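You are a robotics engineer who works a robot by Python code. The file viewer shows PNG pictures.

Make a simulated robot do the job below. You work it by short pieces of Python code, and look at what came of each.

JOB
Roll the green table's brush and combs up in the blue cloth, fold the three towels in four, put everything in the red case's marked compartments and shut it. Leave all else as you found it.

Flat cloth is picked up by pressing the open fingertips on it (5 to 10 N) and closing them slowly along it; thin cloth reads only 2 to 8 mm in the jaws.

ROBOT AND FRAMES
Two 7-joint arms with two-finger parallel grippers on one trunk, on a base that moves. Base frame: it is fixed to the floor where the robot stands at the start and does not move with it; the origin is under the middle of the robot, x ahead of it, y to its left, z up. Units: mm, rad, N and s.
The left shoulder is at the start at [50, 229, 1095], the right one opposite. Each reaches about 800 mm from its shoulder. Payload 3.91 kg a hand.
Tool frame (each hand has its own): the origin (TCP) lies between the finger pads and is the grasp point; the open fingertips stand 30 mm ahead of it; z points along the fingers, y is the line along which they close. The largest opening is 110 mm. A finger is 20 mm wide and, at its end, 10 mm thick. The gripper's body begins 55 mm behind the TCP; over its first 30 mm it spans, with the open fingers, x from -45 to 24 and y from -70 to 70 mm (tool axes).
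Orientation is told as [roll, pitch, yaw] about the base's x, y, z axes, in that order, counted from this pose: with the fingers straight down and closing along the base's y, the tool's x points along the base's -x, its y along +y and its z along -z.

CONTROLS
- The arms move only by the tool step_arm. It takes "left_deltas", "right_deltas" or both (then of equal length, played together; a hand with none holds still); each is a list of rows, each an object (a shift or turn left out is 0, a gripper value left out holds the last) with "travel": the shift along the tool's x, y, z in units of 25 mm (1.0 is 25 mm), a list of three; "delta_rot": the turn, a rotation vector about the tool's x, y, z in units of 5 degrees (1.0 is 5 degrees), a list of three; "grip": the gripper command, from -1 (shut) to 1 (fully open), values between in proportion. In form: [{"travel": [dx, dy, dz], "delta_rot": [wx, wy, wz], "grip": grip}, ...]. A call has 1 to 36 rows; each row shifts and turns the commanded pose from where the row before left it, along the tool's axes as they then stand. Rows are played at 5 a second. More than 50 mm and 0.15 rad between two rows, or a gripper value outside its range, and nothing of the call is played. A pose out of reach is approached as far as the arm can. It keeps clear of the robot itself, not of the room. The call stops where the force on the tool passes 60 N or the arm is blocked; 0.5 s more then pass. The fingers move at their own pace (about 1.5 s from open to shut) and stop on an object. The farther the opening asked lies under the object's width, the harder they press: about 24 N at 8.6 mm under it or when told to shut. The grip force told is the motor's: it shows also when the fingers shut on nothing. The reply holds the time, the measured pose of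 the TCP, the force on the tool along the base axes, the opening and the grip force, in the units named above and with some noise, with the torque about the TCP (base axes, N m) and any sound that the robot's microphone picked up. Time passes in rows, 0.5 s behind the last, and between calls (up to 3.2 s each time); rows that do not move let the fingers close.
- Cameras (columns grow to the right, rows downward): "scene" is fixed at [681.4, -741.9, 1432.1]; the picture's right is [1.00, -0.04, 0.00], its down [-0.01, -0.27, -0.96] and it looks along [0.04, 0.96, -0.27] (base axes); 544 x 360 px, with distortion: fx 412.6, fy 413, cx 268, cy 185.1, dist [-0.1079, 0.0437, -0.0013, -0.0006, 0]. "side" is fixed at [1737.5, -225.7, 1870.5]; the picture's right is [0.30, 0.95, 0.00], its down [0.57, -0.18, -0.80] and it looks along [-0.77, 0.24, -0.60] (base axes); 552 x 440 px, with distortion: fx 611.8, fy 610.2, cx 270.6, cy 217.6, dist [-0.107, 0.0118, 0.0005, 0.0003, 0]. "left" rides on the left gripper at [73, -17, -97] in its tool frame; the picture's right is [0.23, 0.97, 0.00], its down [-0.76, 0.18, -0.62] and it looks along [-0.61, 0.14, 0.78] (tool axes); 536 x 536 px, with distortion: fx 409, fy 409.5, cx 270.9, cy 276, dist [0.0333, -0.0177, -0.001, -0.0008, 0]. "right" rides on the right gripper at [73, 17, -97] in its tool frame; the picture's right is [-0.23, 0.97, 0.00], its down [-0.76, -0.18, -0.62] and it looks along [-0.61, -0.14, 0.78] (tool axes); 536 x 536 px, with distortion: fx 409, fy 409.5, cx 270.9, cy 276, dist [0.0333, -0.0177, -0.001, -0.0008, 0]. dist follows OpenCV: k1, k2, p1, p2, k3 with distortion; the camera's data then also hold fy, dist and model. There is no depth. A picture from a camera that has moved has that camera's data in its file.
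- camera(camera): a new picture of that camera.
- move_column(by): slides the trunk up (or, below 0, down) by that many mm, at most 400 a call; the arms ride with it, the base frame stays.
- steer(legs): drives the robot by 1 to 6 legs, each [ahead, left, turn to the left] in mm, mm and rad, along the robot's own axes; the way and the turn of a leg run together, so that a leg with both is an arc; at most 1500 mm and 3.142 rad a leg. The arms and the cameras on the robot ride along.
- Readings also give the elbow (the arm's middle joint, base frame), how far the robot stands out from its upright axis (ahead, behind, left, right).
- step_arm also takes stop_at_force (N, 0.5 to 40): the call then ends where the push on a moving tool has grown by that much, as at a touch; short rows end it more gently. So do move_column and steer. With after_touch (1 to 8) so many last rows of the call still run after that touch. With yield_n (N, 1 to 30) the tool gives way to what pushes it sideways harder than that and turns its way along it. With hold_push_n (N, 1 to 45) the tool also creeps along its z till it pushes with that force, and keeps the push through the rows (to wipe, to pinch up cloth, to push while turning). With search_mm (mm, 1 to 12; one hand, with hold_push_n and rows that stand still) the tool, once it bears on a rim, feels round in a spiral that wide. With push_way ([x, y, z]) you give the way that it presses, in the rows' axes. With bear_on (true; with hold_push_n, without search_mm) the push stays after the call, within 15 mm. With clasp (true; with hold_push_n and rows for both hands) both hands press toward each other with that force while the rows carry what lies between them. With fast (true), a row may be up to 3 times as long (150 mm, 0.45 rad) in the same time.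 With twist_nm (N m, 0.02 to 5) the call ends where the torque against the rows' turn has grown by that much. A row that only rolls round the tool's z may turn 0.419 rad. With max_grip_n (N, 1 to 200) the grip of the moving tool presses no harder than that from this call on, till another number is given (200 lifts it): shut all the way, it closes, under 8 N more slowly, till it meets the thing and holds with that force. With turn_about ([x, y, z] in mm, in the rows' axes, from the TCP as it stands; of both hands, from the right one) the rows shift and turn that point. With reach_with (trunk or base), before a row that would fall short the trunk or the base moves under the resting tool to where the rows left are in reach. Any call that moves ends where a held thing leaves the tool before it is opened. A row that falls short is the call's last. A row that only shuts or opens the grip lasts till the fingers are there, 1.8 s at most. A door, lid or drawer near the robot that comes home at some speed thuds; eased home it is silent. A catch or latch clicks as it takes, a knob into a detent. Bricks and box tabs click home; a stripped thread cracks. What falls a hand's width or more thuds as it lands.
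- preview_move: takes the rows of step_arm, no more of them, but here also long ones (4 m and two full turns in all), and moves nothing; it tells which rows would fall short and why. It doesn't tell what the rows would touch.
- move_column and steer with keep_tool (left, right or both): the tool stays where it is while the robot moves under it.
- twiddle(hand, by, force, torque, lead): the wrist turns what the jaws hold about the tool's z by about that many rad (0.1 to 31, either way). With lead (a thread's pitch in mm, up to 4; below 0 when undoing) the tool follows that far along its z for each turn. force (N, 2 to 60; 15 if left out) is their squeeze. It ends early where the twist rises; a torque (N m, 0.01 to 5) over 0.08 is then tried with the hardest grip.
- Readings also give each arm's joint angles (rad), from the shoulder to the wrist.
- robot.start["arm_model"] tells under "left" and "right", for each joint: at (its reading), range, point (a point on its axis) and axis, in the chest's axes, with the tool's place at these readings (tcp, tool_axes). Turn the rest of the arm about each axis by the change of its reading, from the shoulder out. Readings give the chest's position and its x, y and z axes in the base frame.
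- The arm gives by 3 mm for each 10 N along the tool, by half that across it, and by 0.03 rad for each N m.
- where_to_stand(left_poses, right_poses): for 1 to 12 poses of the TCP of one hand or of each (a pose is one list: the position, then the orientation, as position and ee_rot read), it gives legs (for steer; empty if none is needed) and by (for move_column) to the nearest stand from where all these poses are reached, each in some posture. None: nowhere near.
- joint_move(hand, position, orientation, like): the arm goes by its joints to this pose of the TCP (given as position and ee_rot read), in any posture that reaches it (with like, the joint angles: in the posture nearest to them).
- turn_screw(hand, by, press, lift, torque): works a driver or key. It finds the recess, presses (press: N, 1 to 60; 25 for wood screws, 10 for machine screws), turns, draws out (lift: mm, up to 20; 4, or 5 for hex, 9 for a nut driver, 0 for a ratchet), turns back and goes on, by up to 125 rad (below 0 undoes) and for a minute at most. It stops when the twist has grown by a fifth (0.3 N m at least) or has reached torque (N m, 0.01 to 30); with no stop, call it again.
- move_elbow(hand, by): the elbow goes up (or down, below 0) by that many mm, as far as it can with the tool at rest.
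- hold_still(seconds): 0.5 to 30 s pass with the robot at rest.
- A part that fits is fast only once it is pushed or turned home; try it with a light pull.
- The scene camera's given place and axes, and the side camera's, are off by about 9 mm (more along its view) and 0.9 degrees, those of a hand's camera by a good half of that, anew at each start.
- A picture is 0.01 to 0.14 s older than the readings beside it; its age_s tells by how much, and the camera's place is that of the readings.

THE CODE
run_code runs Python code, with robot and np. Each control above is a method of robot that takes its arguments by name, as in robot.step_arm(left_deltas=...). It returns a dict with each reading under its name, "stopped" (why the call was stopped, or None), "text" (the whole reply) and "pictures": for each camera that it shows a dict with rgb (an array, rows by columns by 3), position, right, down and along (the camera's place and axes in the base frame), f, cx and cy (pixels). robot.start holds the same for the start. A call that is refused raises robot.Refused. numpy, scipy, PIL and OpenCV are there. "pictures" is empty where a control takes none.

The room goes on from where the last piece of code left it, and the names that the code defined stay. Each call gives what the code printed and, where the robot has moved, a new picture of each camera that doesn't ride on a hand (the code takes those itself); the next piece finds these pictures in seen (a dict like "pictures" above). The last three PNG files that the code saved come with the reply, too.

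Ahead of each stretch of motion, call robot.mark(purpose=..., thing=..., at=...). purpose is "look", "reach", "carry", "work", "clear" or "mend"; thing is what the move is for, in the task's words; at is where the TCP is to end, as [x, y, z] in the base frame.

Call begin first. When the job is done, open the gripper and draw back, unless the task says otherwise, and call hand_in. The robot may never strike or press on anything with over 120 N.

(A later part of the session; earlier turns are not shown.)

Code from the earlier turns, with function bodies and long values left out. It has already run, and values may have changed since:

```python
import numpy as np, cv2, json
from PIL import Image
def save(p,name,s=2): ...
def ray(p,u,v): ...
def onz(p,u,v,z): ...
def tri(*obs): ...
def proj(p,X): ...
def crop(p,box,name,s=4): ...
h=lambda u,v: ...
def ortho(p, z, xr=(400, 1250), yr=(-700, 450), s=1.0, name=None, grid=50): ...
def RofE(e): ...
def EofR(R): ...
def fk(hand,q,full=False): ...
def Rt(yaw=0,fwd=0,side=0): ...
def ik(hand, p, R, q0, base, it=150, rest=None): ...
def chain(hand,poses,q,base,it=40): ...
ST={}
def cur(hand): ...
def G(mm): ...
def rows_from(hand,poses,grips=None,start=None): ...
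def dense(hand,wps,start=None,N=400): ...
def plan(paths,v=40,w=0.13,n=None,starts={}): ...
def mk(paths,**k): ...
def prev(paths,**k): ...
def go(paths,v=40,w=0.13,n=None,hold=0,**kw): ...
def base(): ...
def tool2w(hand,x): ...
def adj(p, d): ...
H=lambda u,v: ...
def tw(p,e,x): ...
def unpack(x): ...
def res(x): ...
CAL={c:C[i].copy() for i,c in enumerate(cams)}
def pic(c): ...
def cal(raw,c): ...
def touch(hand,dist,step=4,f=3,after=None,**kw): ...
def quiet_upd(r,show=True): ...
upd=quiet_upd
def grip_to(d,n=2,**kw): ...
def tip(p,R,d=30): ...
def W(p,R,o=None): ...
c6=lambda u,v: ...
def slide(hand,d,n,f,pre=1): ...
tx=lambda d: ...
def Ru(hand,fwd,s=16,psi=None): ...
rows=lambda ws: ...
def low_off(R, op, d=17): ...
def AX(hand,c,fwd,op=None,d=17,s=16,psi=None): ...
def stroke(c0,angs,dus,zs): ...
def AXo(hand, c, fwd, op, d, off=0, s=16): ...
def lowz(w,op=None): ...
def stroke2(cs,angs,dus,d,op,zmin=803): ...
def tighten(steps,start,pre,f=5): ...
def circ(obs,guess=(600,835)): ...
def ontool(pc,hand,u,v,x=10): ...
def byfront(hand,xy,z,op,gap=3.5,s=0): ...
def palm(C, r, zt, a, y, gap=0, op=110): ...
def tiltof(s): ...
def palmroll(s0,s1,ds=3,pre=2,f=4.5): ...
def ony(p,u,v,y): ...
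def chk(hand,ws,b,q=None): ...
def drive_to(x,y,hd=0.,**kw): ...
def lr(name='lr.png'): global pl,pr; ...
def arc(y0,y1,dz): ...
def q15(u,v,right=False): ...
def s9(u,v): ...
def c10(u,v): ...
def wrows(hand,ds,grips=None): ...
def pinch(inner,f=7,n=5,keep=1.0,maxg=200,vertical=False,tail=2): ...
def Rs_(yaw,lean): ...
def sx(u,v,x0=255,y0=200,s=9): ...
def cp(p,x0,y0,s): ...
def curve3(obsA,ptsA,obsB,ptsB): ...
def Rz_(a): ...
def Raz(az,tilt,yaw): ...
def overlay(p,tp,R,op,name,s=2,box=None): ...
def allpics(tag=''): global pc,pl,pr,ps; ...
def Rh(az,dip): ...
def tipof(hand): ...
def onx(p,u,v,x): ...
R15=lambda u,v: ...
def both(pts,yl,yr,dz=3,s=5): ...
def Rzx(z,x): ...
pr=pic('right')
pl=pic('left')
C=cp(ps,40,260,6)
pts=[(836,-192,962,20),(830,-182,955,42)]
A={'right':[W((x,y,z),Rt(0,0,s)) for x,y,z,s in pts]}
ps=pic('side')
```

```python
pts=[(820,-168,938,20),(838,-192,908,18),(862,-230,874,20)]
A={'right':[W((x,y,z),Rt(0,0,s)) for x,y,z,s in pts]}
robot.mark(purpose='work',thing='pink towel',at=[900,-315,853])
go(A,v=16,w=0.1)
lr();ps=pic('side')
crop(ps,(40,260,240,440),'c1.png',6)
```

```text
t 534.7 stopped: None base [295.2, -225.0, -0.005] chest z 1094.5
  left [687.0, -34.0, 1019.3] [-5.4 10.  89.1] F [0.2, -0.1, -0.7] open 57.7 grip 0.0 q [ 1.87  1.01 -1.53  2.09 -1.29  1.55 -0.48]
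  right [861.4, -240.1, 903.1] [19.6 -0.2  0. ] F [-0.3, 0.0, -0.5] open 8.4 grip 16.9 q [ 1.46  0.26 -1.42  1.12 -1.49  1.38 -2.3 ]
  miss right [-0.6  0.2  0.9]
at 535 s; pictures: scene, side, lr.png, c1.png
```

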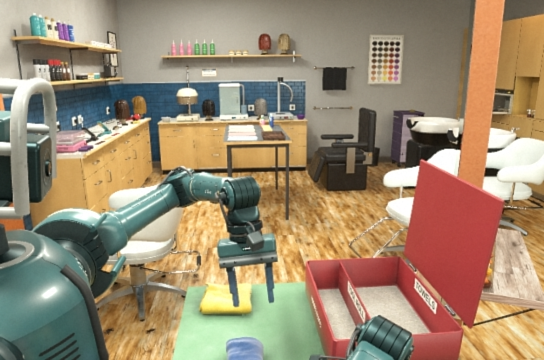

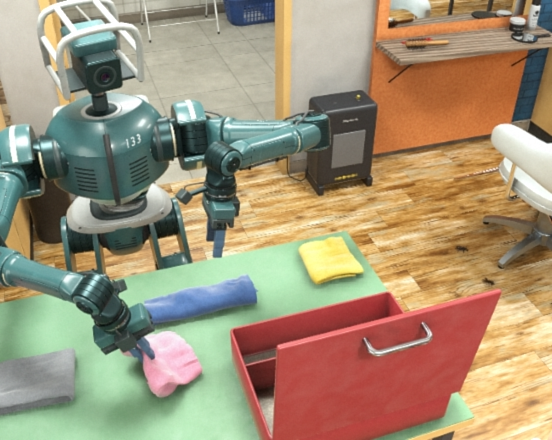

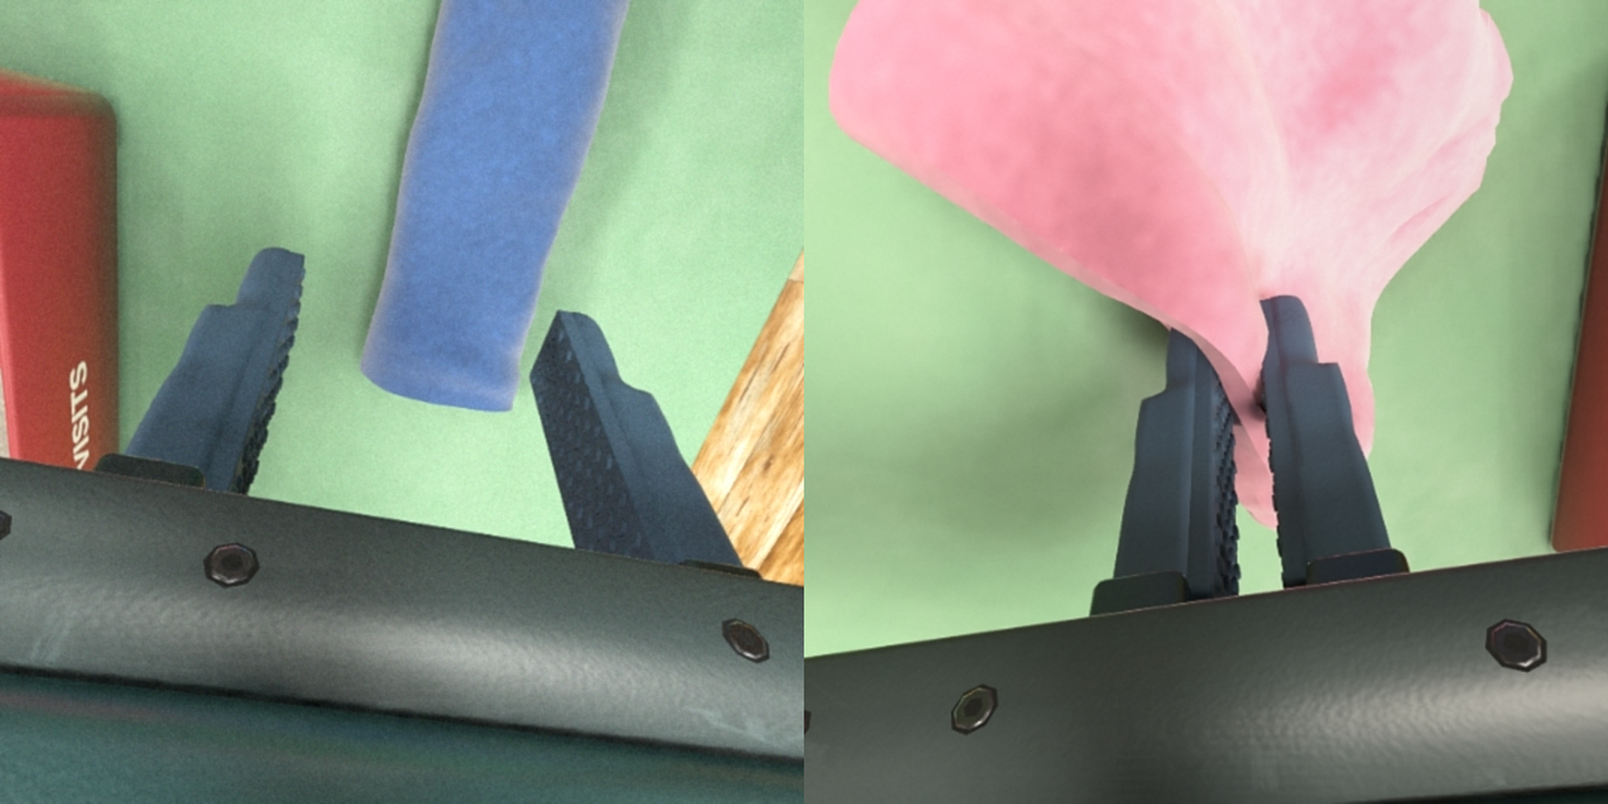

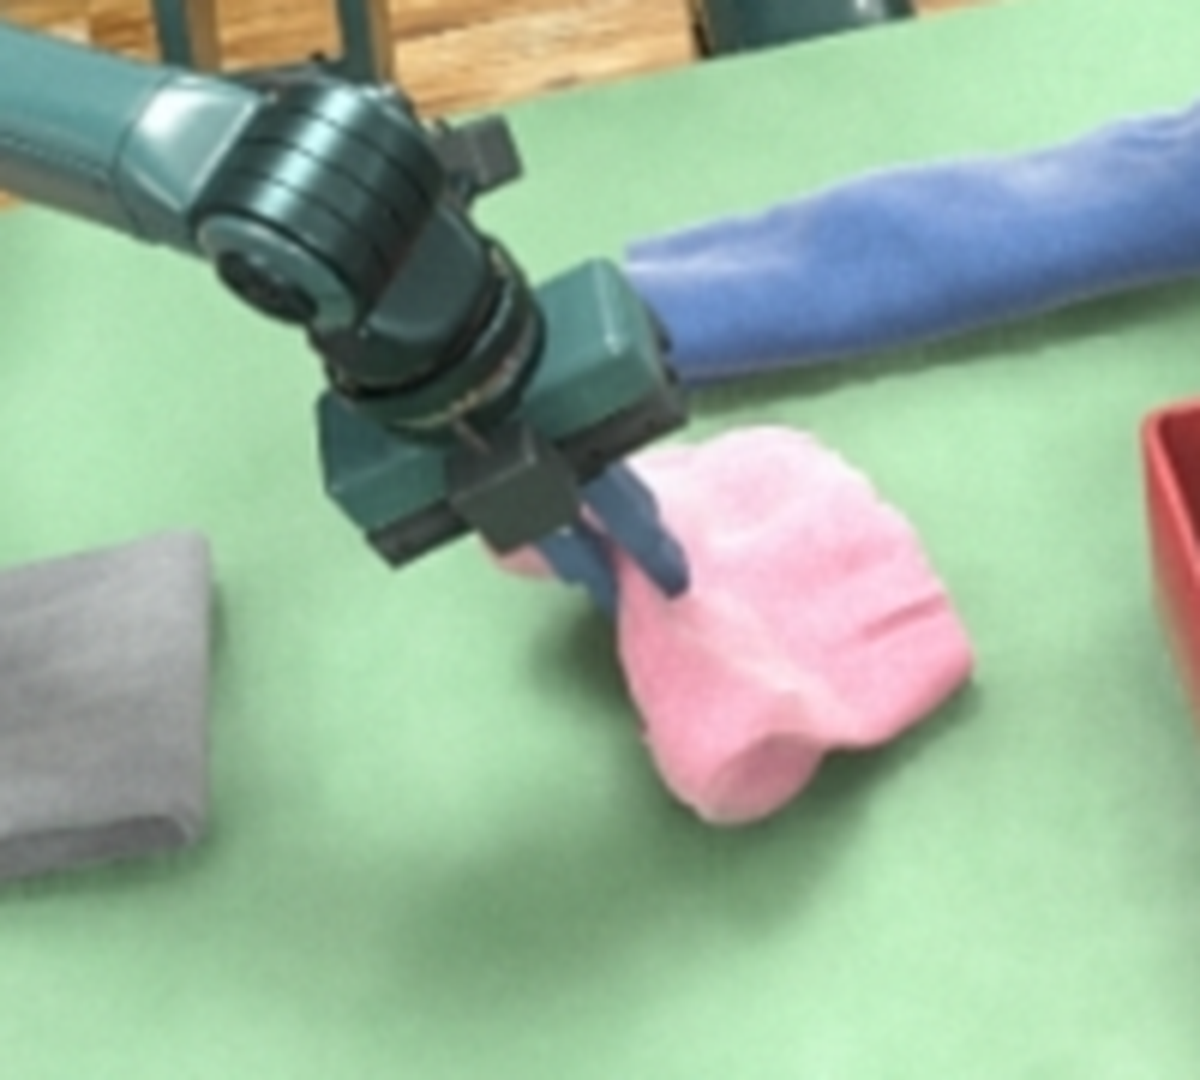

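```python
pts=[(872,-266,849,28),(878,-298,830,40)]
A={'right':[W((x,y,z),Rt(0,0,s)) for x,y,z,s in pts]}
go(A,v=14,w=0.08)
lr();ps=pic('side')
crop(ps,(40,260,240,440),'c1.png',6)
```

```text
t 536.8 stopped: None base [295.2, -225.0, -0.005] chest z 1094.5
  left [687.0, -33.9, 1019.3] [-5.4 10.  89.1] F [0.3, 0.0, -0.7] open 57.7 grip 0.1 q [ 1.87  1.01 -1.53  2.09 -1.29  1.55 -0.48]
  right [878.2, -317.1, 852.2] [40.1 -0.1 -0.1] F [0.0, 0.0, -0.7] open 8.1 grip 16.5 q [ 1.22  0.48 -1.24  1.1  -1.3   1.22 -2.69]
  miss right [ 0.2  0.2 -0.8]
at 537 s; pictures: scene, side, lr.png, c1.png
```

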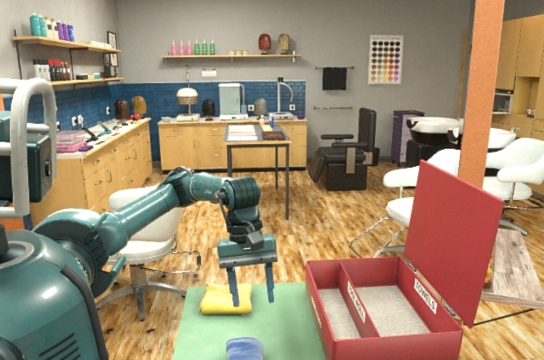

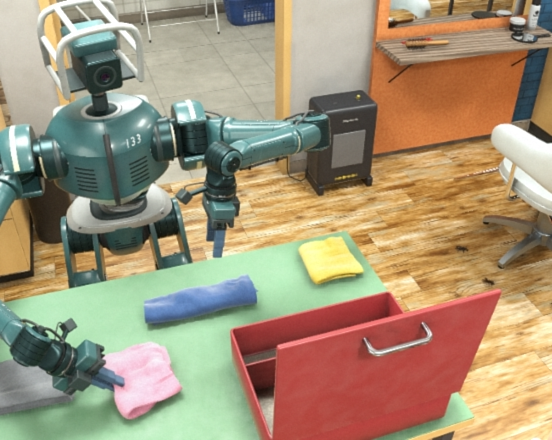

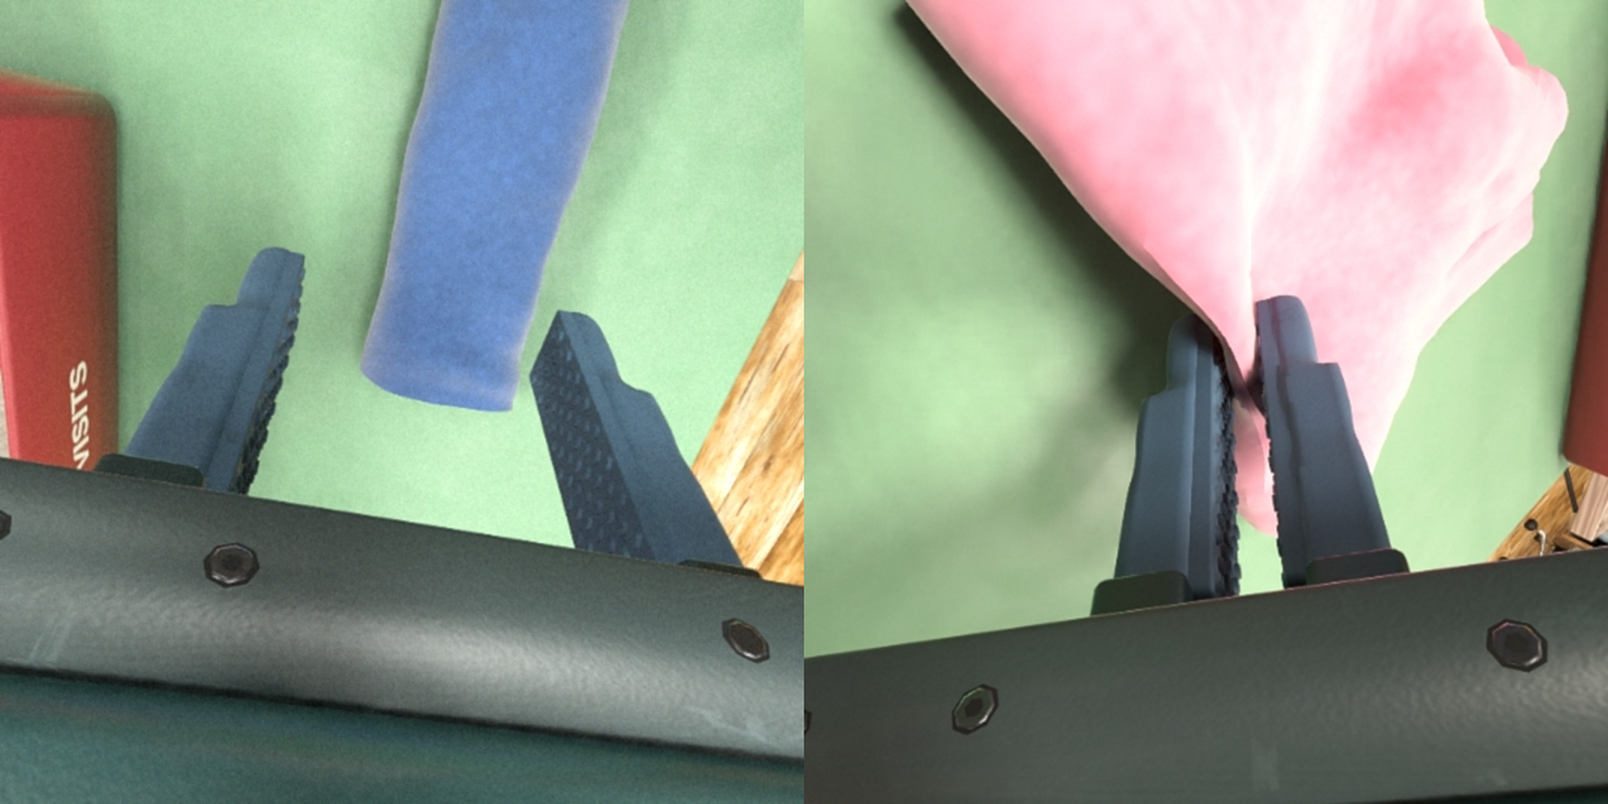

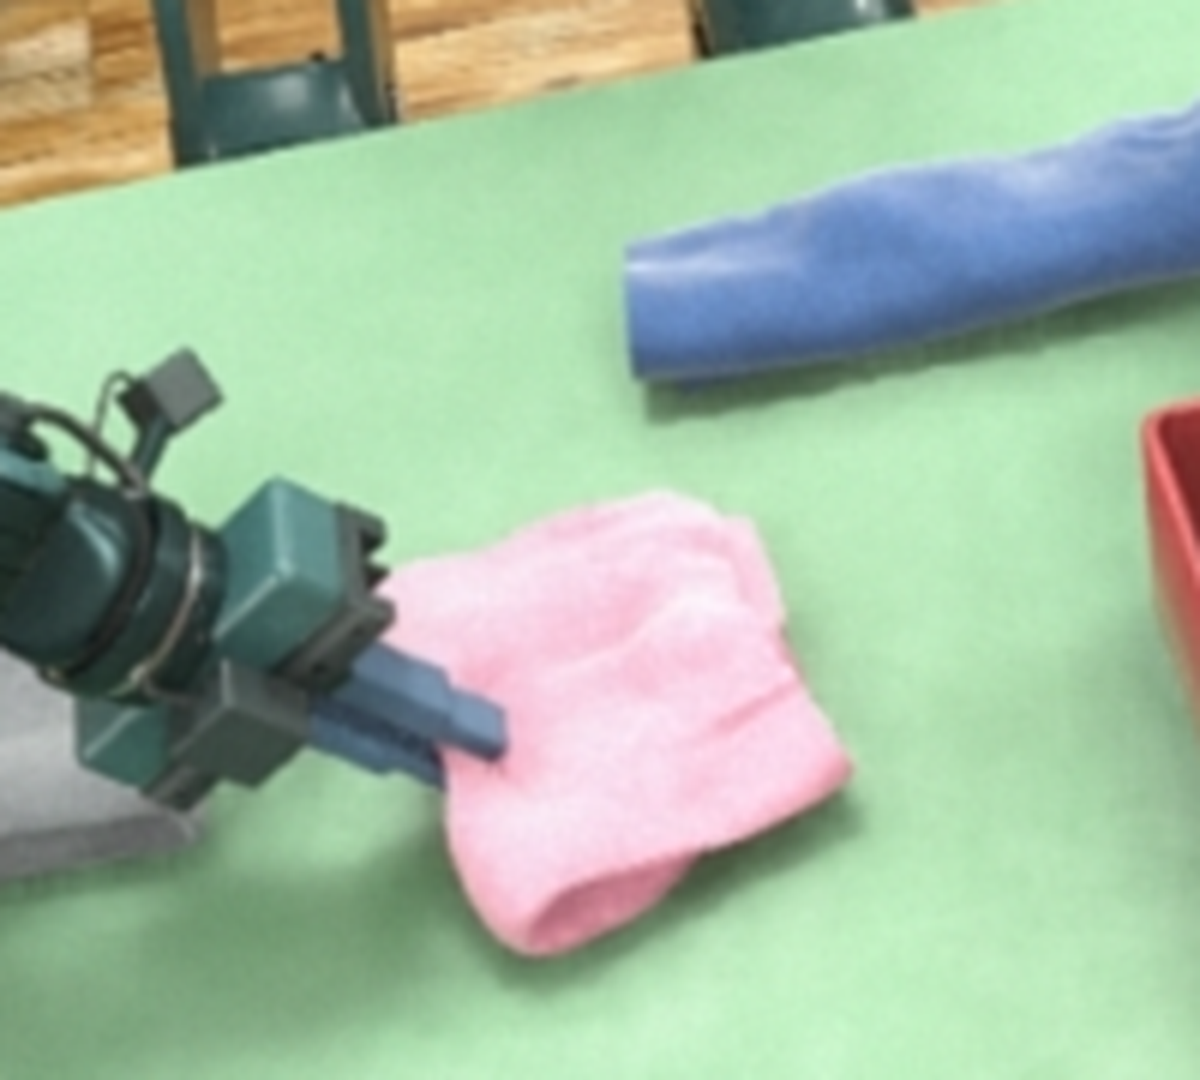

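```python
robot.mark(purpose='clear',thing='pink towel',at=[830,-215,1010])
upd(robot.step_arm(right_deltas=[{'grip':G(26)},{},{}]),False)
A={'right':[W((878,-328,850),Rt(0,0,40),26),W((872,-325,900),Rt(-10,0,30),40),W((835,-205,975),Ru('right',0,5),60)]}
go(A,v=35,w=0.14)
lr();ps=pic('side')
crop(ps,(40,260,240,440),'c1.png',6)
ortho(pr,825,(730,1000),(-420,-120),3,'o1.png')
```

```text
t 541.3 stopped: None base [295.2, -225.1, -0.005] chest z 1093.1
  left [687.0, -34.1, 1019.4] [-5.4  9.9 89. ] F [0.2, -0.2, -0.7] open 57.7 grip 0.0 q [ 1.87  1.01 -1.53  2.08 -1.29  1.55 -0.48]
  right [834.6, -207.0, 1005.4] [ -0.2   4.7 -90. ] F [0.1, 0.0, -0.2] open 60.2 grip 0.1 q [ 1.74  0.06 -1.51  1.02 -1.41  1.66 -0.59]
  miss right [-0.4  0.6  0.5]
at 541 s; pictures: scene, side, lr.png, c1.png, o1.png
```

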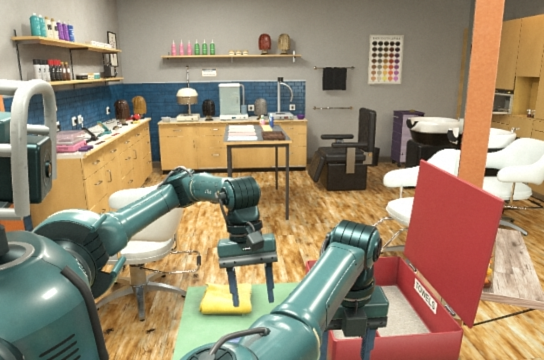

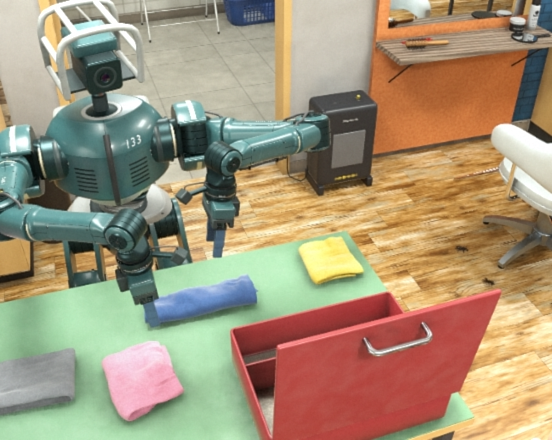

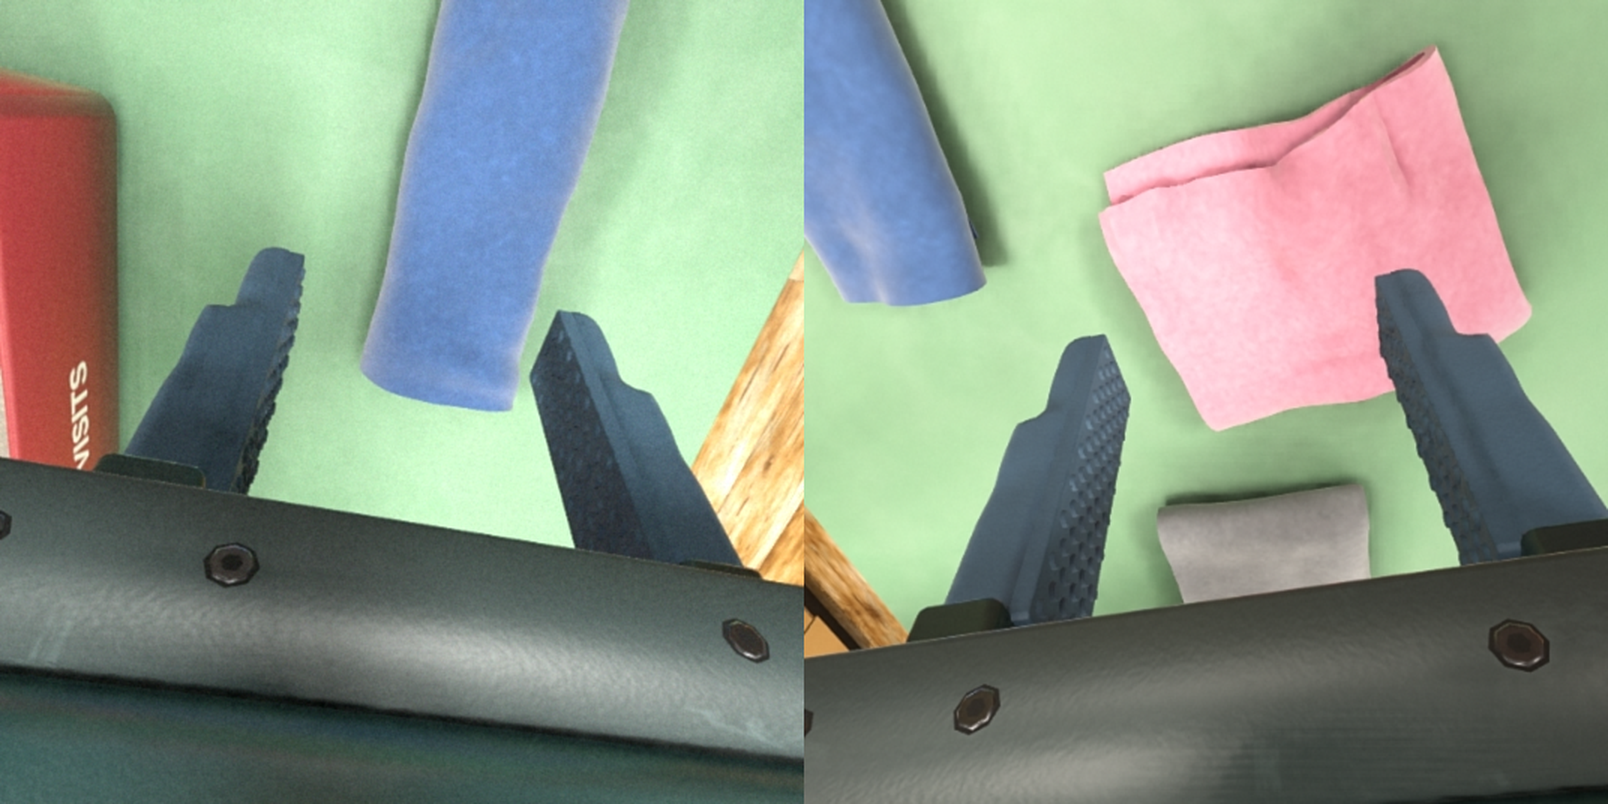

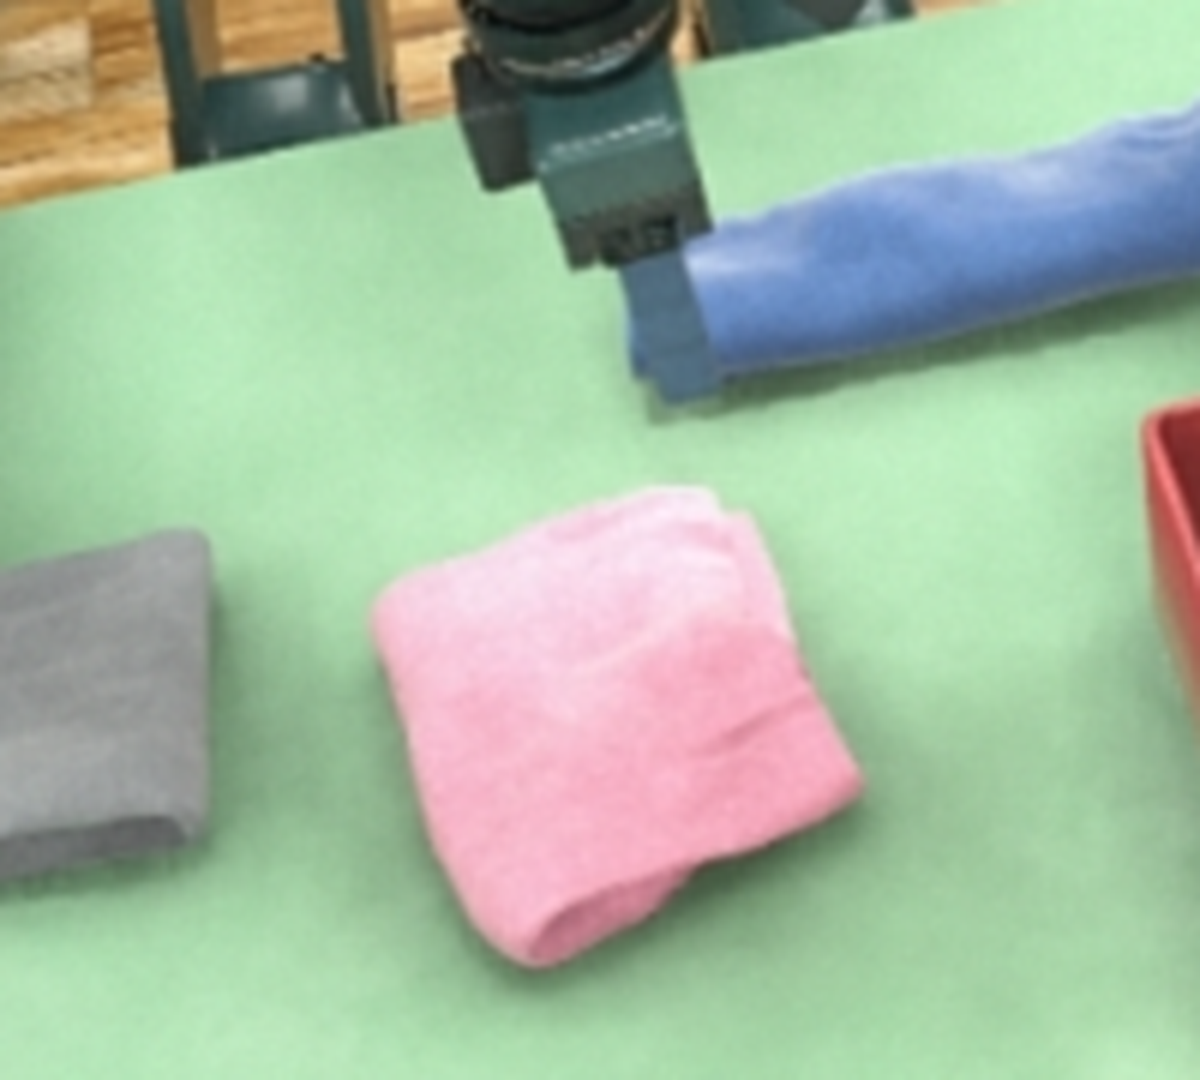

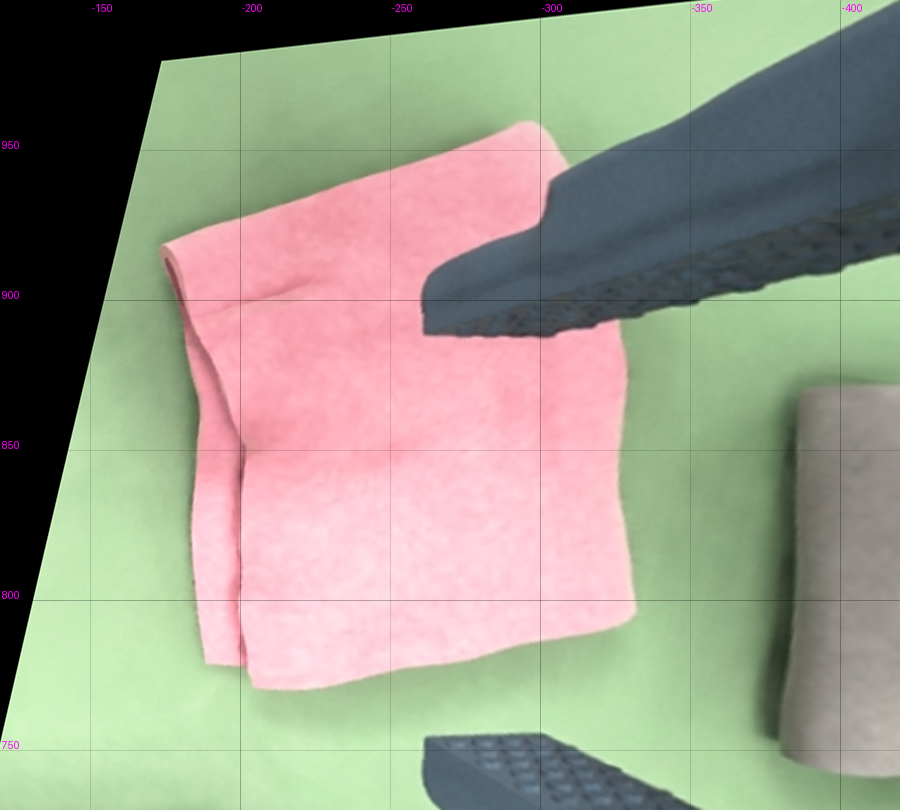

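```python
print({k:v for k,v in robot.start.items() if k not in('pictures','text','arm_model')})
for hh in('left','right'):
    m=robot.start['arm_model'][hh]
    print(hh,m if not isinstance(m,dict) else {k:(v if k!='joints' else [(j['range']) for j in v]) for k,v in m.items()})
sp=robot.start['pictures']
print(sp.keys())
Image.fromarray(np.vstack([np.pad(sp['scene']['rgb'],((0,0),(0,8),(0,0))),sp['side']['rgb']])).resize((1104,1600),Image.LANCZOS).save('fx.png')
```

```text
{'stopped': None, 'clock': 0.0, 'left_position': [410.1, 290.3, 1284.2], 'left_ee_rot': [0.002, 0.004, -0.009], 'left_wrist_force': [0.0, 0.0, 0.0], 'left_torque': [0.0, 0.0, 0.0], 'left_opening': 110.0, 'left_finger_force': 0.1, 'left_joint angles': [-0.368, 2.564, 0.817, 1.197, -0.731, 1.988, -2.735], 'left_elbow': [159.0, 386.1, 1340.1], 'right_position': [397.1, -129.4, 1204.3], 'right_ee_rot': [-0.007, -0.002, -0.003], 'right_wrist_force': [0.0, 0.0, 0.0], 'right_torque': [0.0, 0.0, 0.0], 'right_opening': 110.0, 'right_finger_force': 0.1, 'right_joint angles': [2.595, 0.466, -2.03, 1.525, -0.703, 1.726, -2.231], 'right_elbow': [204.9, -352.0, 1334.1], 'trunk travel left (down, up)': [-315.0, 188.0], 'robot x, y, heading': [0.4, -2.3, 0.001], 'stands out': [450.0, 300.0, 460.0, 420.0], 'chest position': [0.0, 0.0, 1094.8], 'chest axes': [[1.0, 0.0, 0.0], [0.0, 1.0, 0.0], [0.0, 0.0, 1.0]]}
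left {'at': [-0.36844, 2.56371, 0.81681, 1.1966, -0.73077, 1.98776, -2.73493], 'range': [[-1.15192, 2.96706], [-0.40143, 2.56563], [-2.56563, 2.56563], [0.03491, 2.51327], [-2.86234, 2.86234], [-2.00713, 2.00713], [-3.00197, 3.00197]], 'point': [[50.0, 164.6, 0.0], [50.0, 229.0, 0.0], [78.1, 279.8, 72.7], [159.2, 386.1, 244.7], [239.5, 365.4, 297.0], [410.5, 290.1, 378.9], [410.4, 290.2, 323.9]], 'axis': [[0.0, -1.0, 0.0], [0.9329, 0.0, -0.3602], [-0.3017, -0.5462, -0.7814], [0.5454, 0.5734, -0.6114], [-0.8382, 0.3687, -0.4019], [0.4028, 0.9153, -0.0004], [0.0032, -0.001, 1.0]], 'slides': [False, False, False, False, False, False, False], 'tcp': [409.9, 290.3, 188.9], 'tool_axes': [[-1.0, 0.0079, 0.0032], [0.0079, 1.0, 0.001], [-0.0032, 0.001, -1.0]]}
right {'at': [2.59618, 0.46635, -2.02895, 1.52542, -0.70407, 1.72578, -2.23001], 'range': [[-1.15192, 2.96706], [-0.40143, 2.56563], [-2.56563, 2.56563], [0.03491, 2.51327], [-2.86234, 2.86234], [-2.00713, 2.00713], [-3.00197, 3.00197]], 'point': [[50.0, -164.6, 0.0], [50.0, -229.0, 0.0], [93.1, -270.8, 71.0], [205.4, -352.4, 239.0], [272.5, -287.2, 268.6], [396.5, -128.1, 299.1], [396.6, -128.5, 244.1]], 'axis': [[0.0, -1.0, 0.0], [0.8549, 0.0, -0.5188], [0.4634, -0.4497, 0.7636], [-0.6636, 0.3951, 0.6353], [0.6078, 0.7798, 0.1499], [-0.7882, 0.6155, -0.0061], [0.0021, -0.0073, -1.0]], 'slides': [False, False, False, False, False, False, False], 'tcp': [396.8, -129.5, 109.2], 'tool_axes': [[-1.0, 0.0037, -0.0021], [0.0037, 1.0, -0.0072], [0.0021, -0.0073, -1.0]]}
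dict_keys(['scene', 'right', 'left', 'side'])
at 541 s; pictures: fx.png
```

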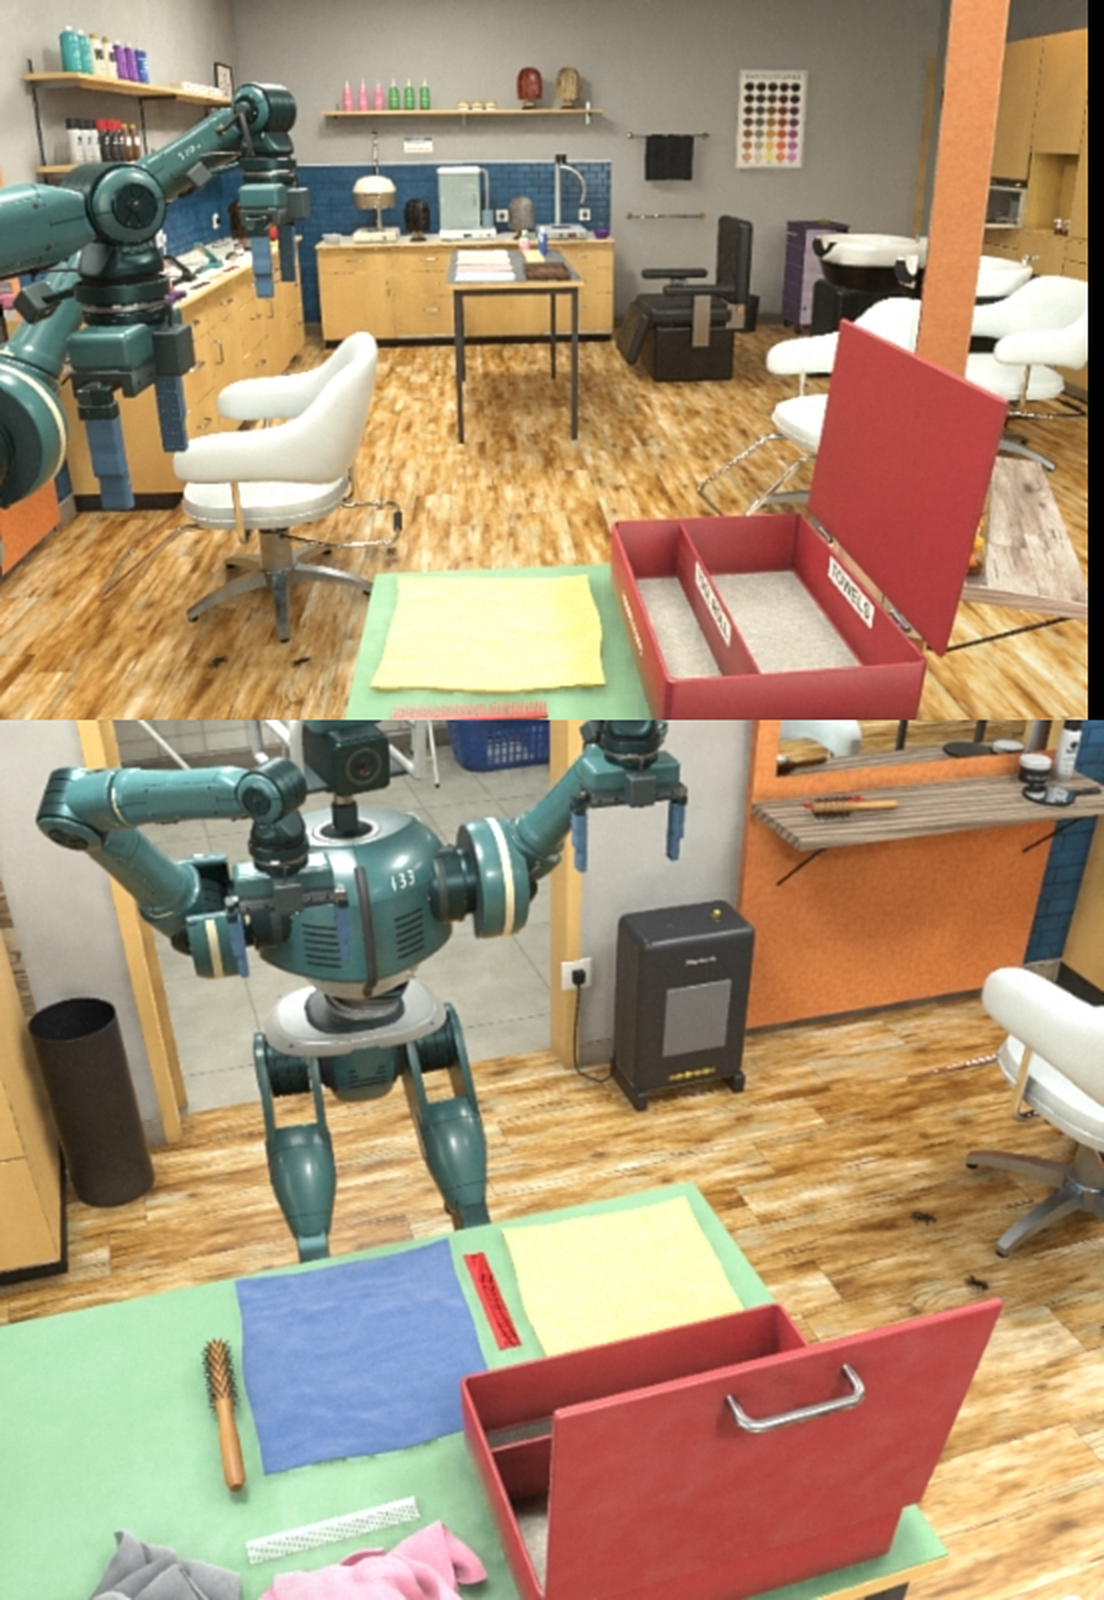

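```python
s0=adj(sp['side'],CAL['side'])
crop(s0,(110,110,270,280),'c1.png',6)
ps=pic('side');crop(ps,(40,170,200,300),'c2.png',6)
crop(adj(sp['scene'],CAL['scene']),(0,60,170,270),'c3.png',5)
```

```text
at 541 s; pictures: c1.png, c2.png, c3.png
```

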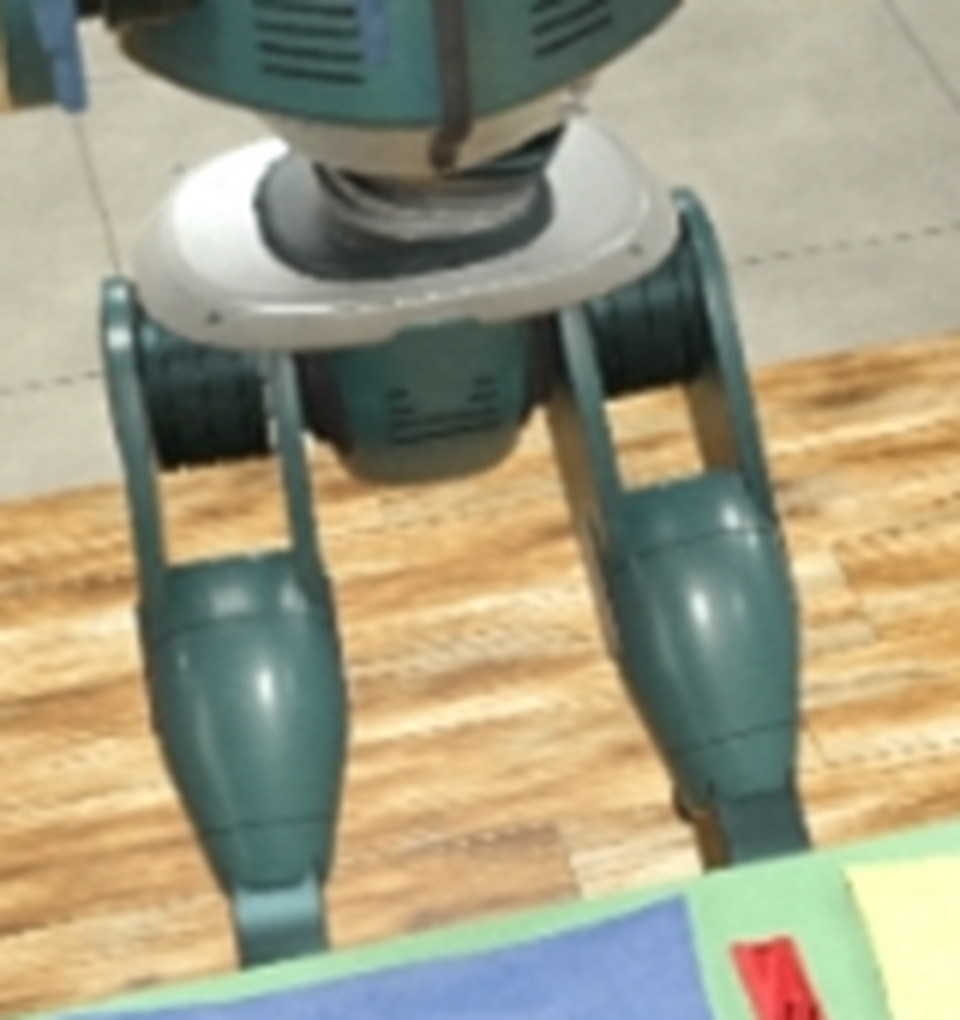

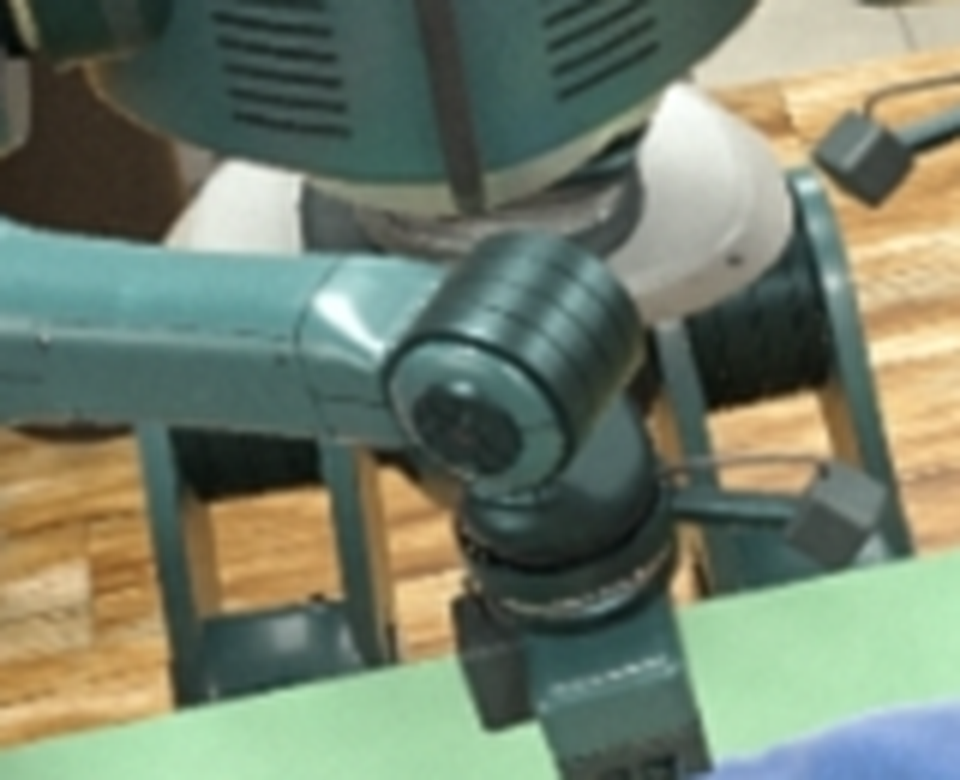

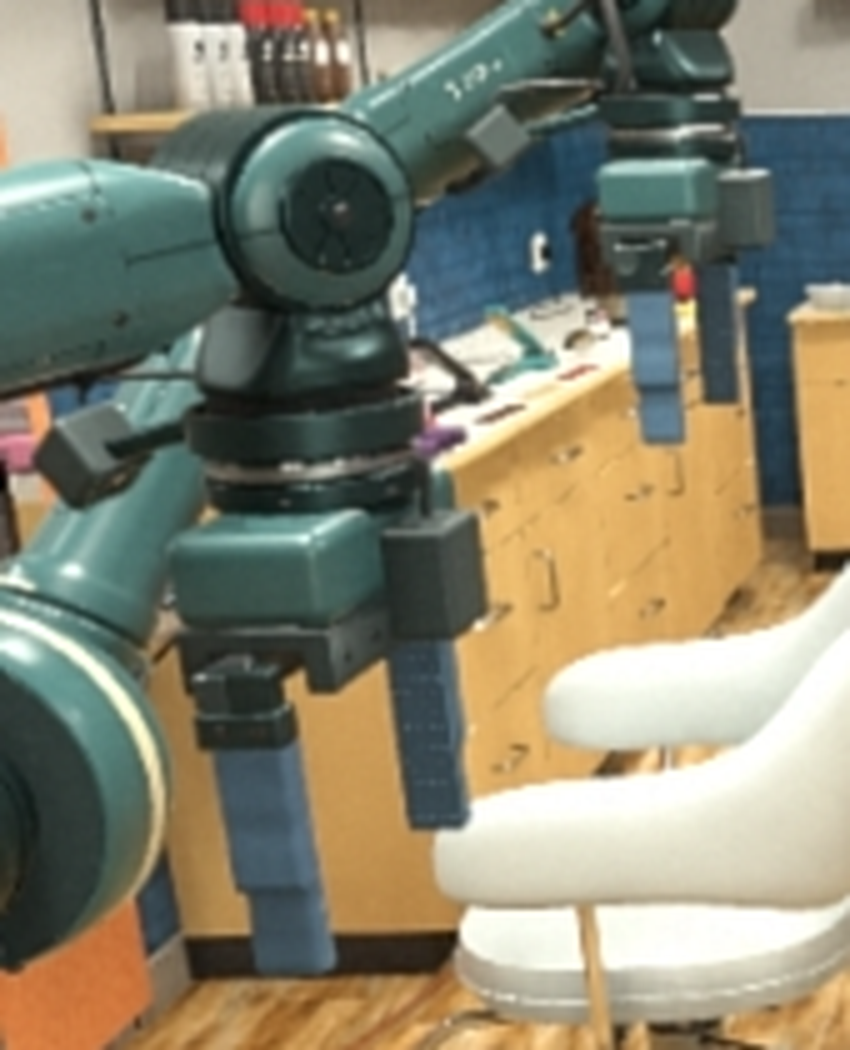

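```python
from scipy.optimize import least_squares
C0=cp(s0,110,110,6)
def sym(L,R_):
    f=lambda X:np.r_[proj(s0,[X[0],X[1],X[2]])[0]-C0(*L)[1:],proj(s0,[X[0],-X[1],X[2]])[0]-C0(*R_)[1:]]
    r=least_squares(f,[0,150,700]);return r.x.round(),r.fun.round(1)
print('hip plate top',sym((688,190),(117,281)))
print('plate screw',sym((635,250),(213,318)))
print('thigh top outer',sym((742,475),(165,570)))
print('thigh low seam',sym((797,722),(200,832)))
print('knee',sym((793,785),(235,890)))
C1=cp(ps,40,170,6)
def two(a,b):
    f=lambda X:np.r_[proj(s0,X)[0]-C0(*a)[1:],proj(ps,X+np.array([295,-224,-1.5]))[0]-C1(*b)[1:]]
    r=least_squares(f,[0,150,700]);return r.x.round(),r.fun.round(1)
print(two((688,190),(805,170)),two((635,250),(735,260)),two((165,570),(203,622)))
# finger profile: right camera, plane tool x=+10..12
p,R=cur('right')
def tl(u,v,x):
    o,d=ray(pr,*q15(u,v,1));o=R.T@(o-p);d=R.T@d;return (o+d*(x-o[0])/d[0]).round(1)
print('opening',ST['right_opening'])
for uv,x in [((1104,335),10),((1070,343),10),((1052,412),10),((1020,425),12),((945,605),12),((912,635),13),((1015,600),13),((1376,278),10),((1422,272),10),((1455,335),10),((1488,337),12),((1602,520),12)]:
    print(uv,tl(*uv,x))
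```

```text
hip plate top (array([-122.,  168.,  783.]), array([-0., -0.,  0.,  0.]))
plate screw (array([-56., 121., 788.]), array([-0. , -0.1,  0. ,  0.1]))
thigh top outer (array([-29., 171., 641.]), array([-0.1, -0.6,  0.1,  0.6]))
thigh low seam (array([ 53., 179., 512.]), array([-0.1, -0.4,  0.1,  0.3]))
knee (array([ 90., 166., 495.]), array([-0.1, -0.3,  0.1,  0.3]))
(array([-91., 159., 804.]), array([-0.8, -0.7,  0.7,  0.6])) (array([ -8., 111., 818.]), array([-0.4, -0.4,  0.4,  0.3])) (array([   4., -173.,  668.]), array([-0.5, -0.4,  0.4,  0.4]))
opening 60.2
(1104, 335) [ 10.  -30.7  28.6]
(1070, 343) [ 10.  -38.8  28.2]
(1052, 412) [ 10.  -37.6   2.6]
(1020, 425) [ 12.  -42.1  -2.5]
(945, 605) [ 12.  -42.9 -41.1]
(912, 635) [ 13.  -45.3 -45.9]
(1015, 600) [ 13.  -31.7 -42.9]
(1376, 278) [10.  30.  28.5]
(1422, 272) [10.  39.1 26.9]
(1455, 335) [10.  38.3  2.2]
(1488, 337) [12. 42. -3.]
(1602, 520) [ 12.   41.1 -43. ]
at 541 s; pictures: none, as the robot has not moved
```

```python
A={'left':[W((668,-2,905),Ru('left',0,8),104)],'right':[W((668,-178,908),Ru('right',0,8),104)]}
prev(A,v=35)
robot.mark(purpose='reach',thing='blue cloth roll',at=[668,-182,837])
go(A,v=35)
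allpics()
a=ortho(pl,815,(580,780),(-260,100),3,'o1.png');b=ortho(pr,815,(580,780),(-260,100),3,'o2.png')
Image.fromarray(np.vstack([np.array(Image.open('o1.png')),np.array(Image.open('o2.png'))])).save('o3.png')
lr()
```

```text
7 rows: every row is in reach
t 543.1 stopped: None base [295.2, -225.1, -0.005] chest z 1093.1
  left [668.0, 2.3, 934.5] [ 0.1  8.3 89.9] F [0.1, -0.3, -0.7] open 104.2 grip 0.1 q [ 1.7   1.14 -1.62  2.15 -1.41  1.48 -0.56]
  right [668.5, -182.9, 937.1] [  0.    8.1 -90. ] F [0.2, -0.2, -0.4] open 103.3 grip 0.2 q [ 1.64  0.23 -1.54  1.81 -1.49  1.46  0.01]
  miss left [ 0.   0.1 -0.2]
  miss right [ 0.5 -0.7 -0.6]
at 543 s; pictures: scene, side, o2.png, o3.png, lr.png
```

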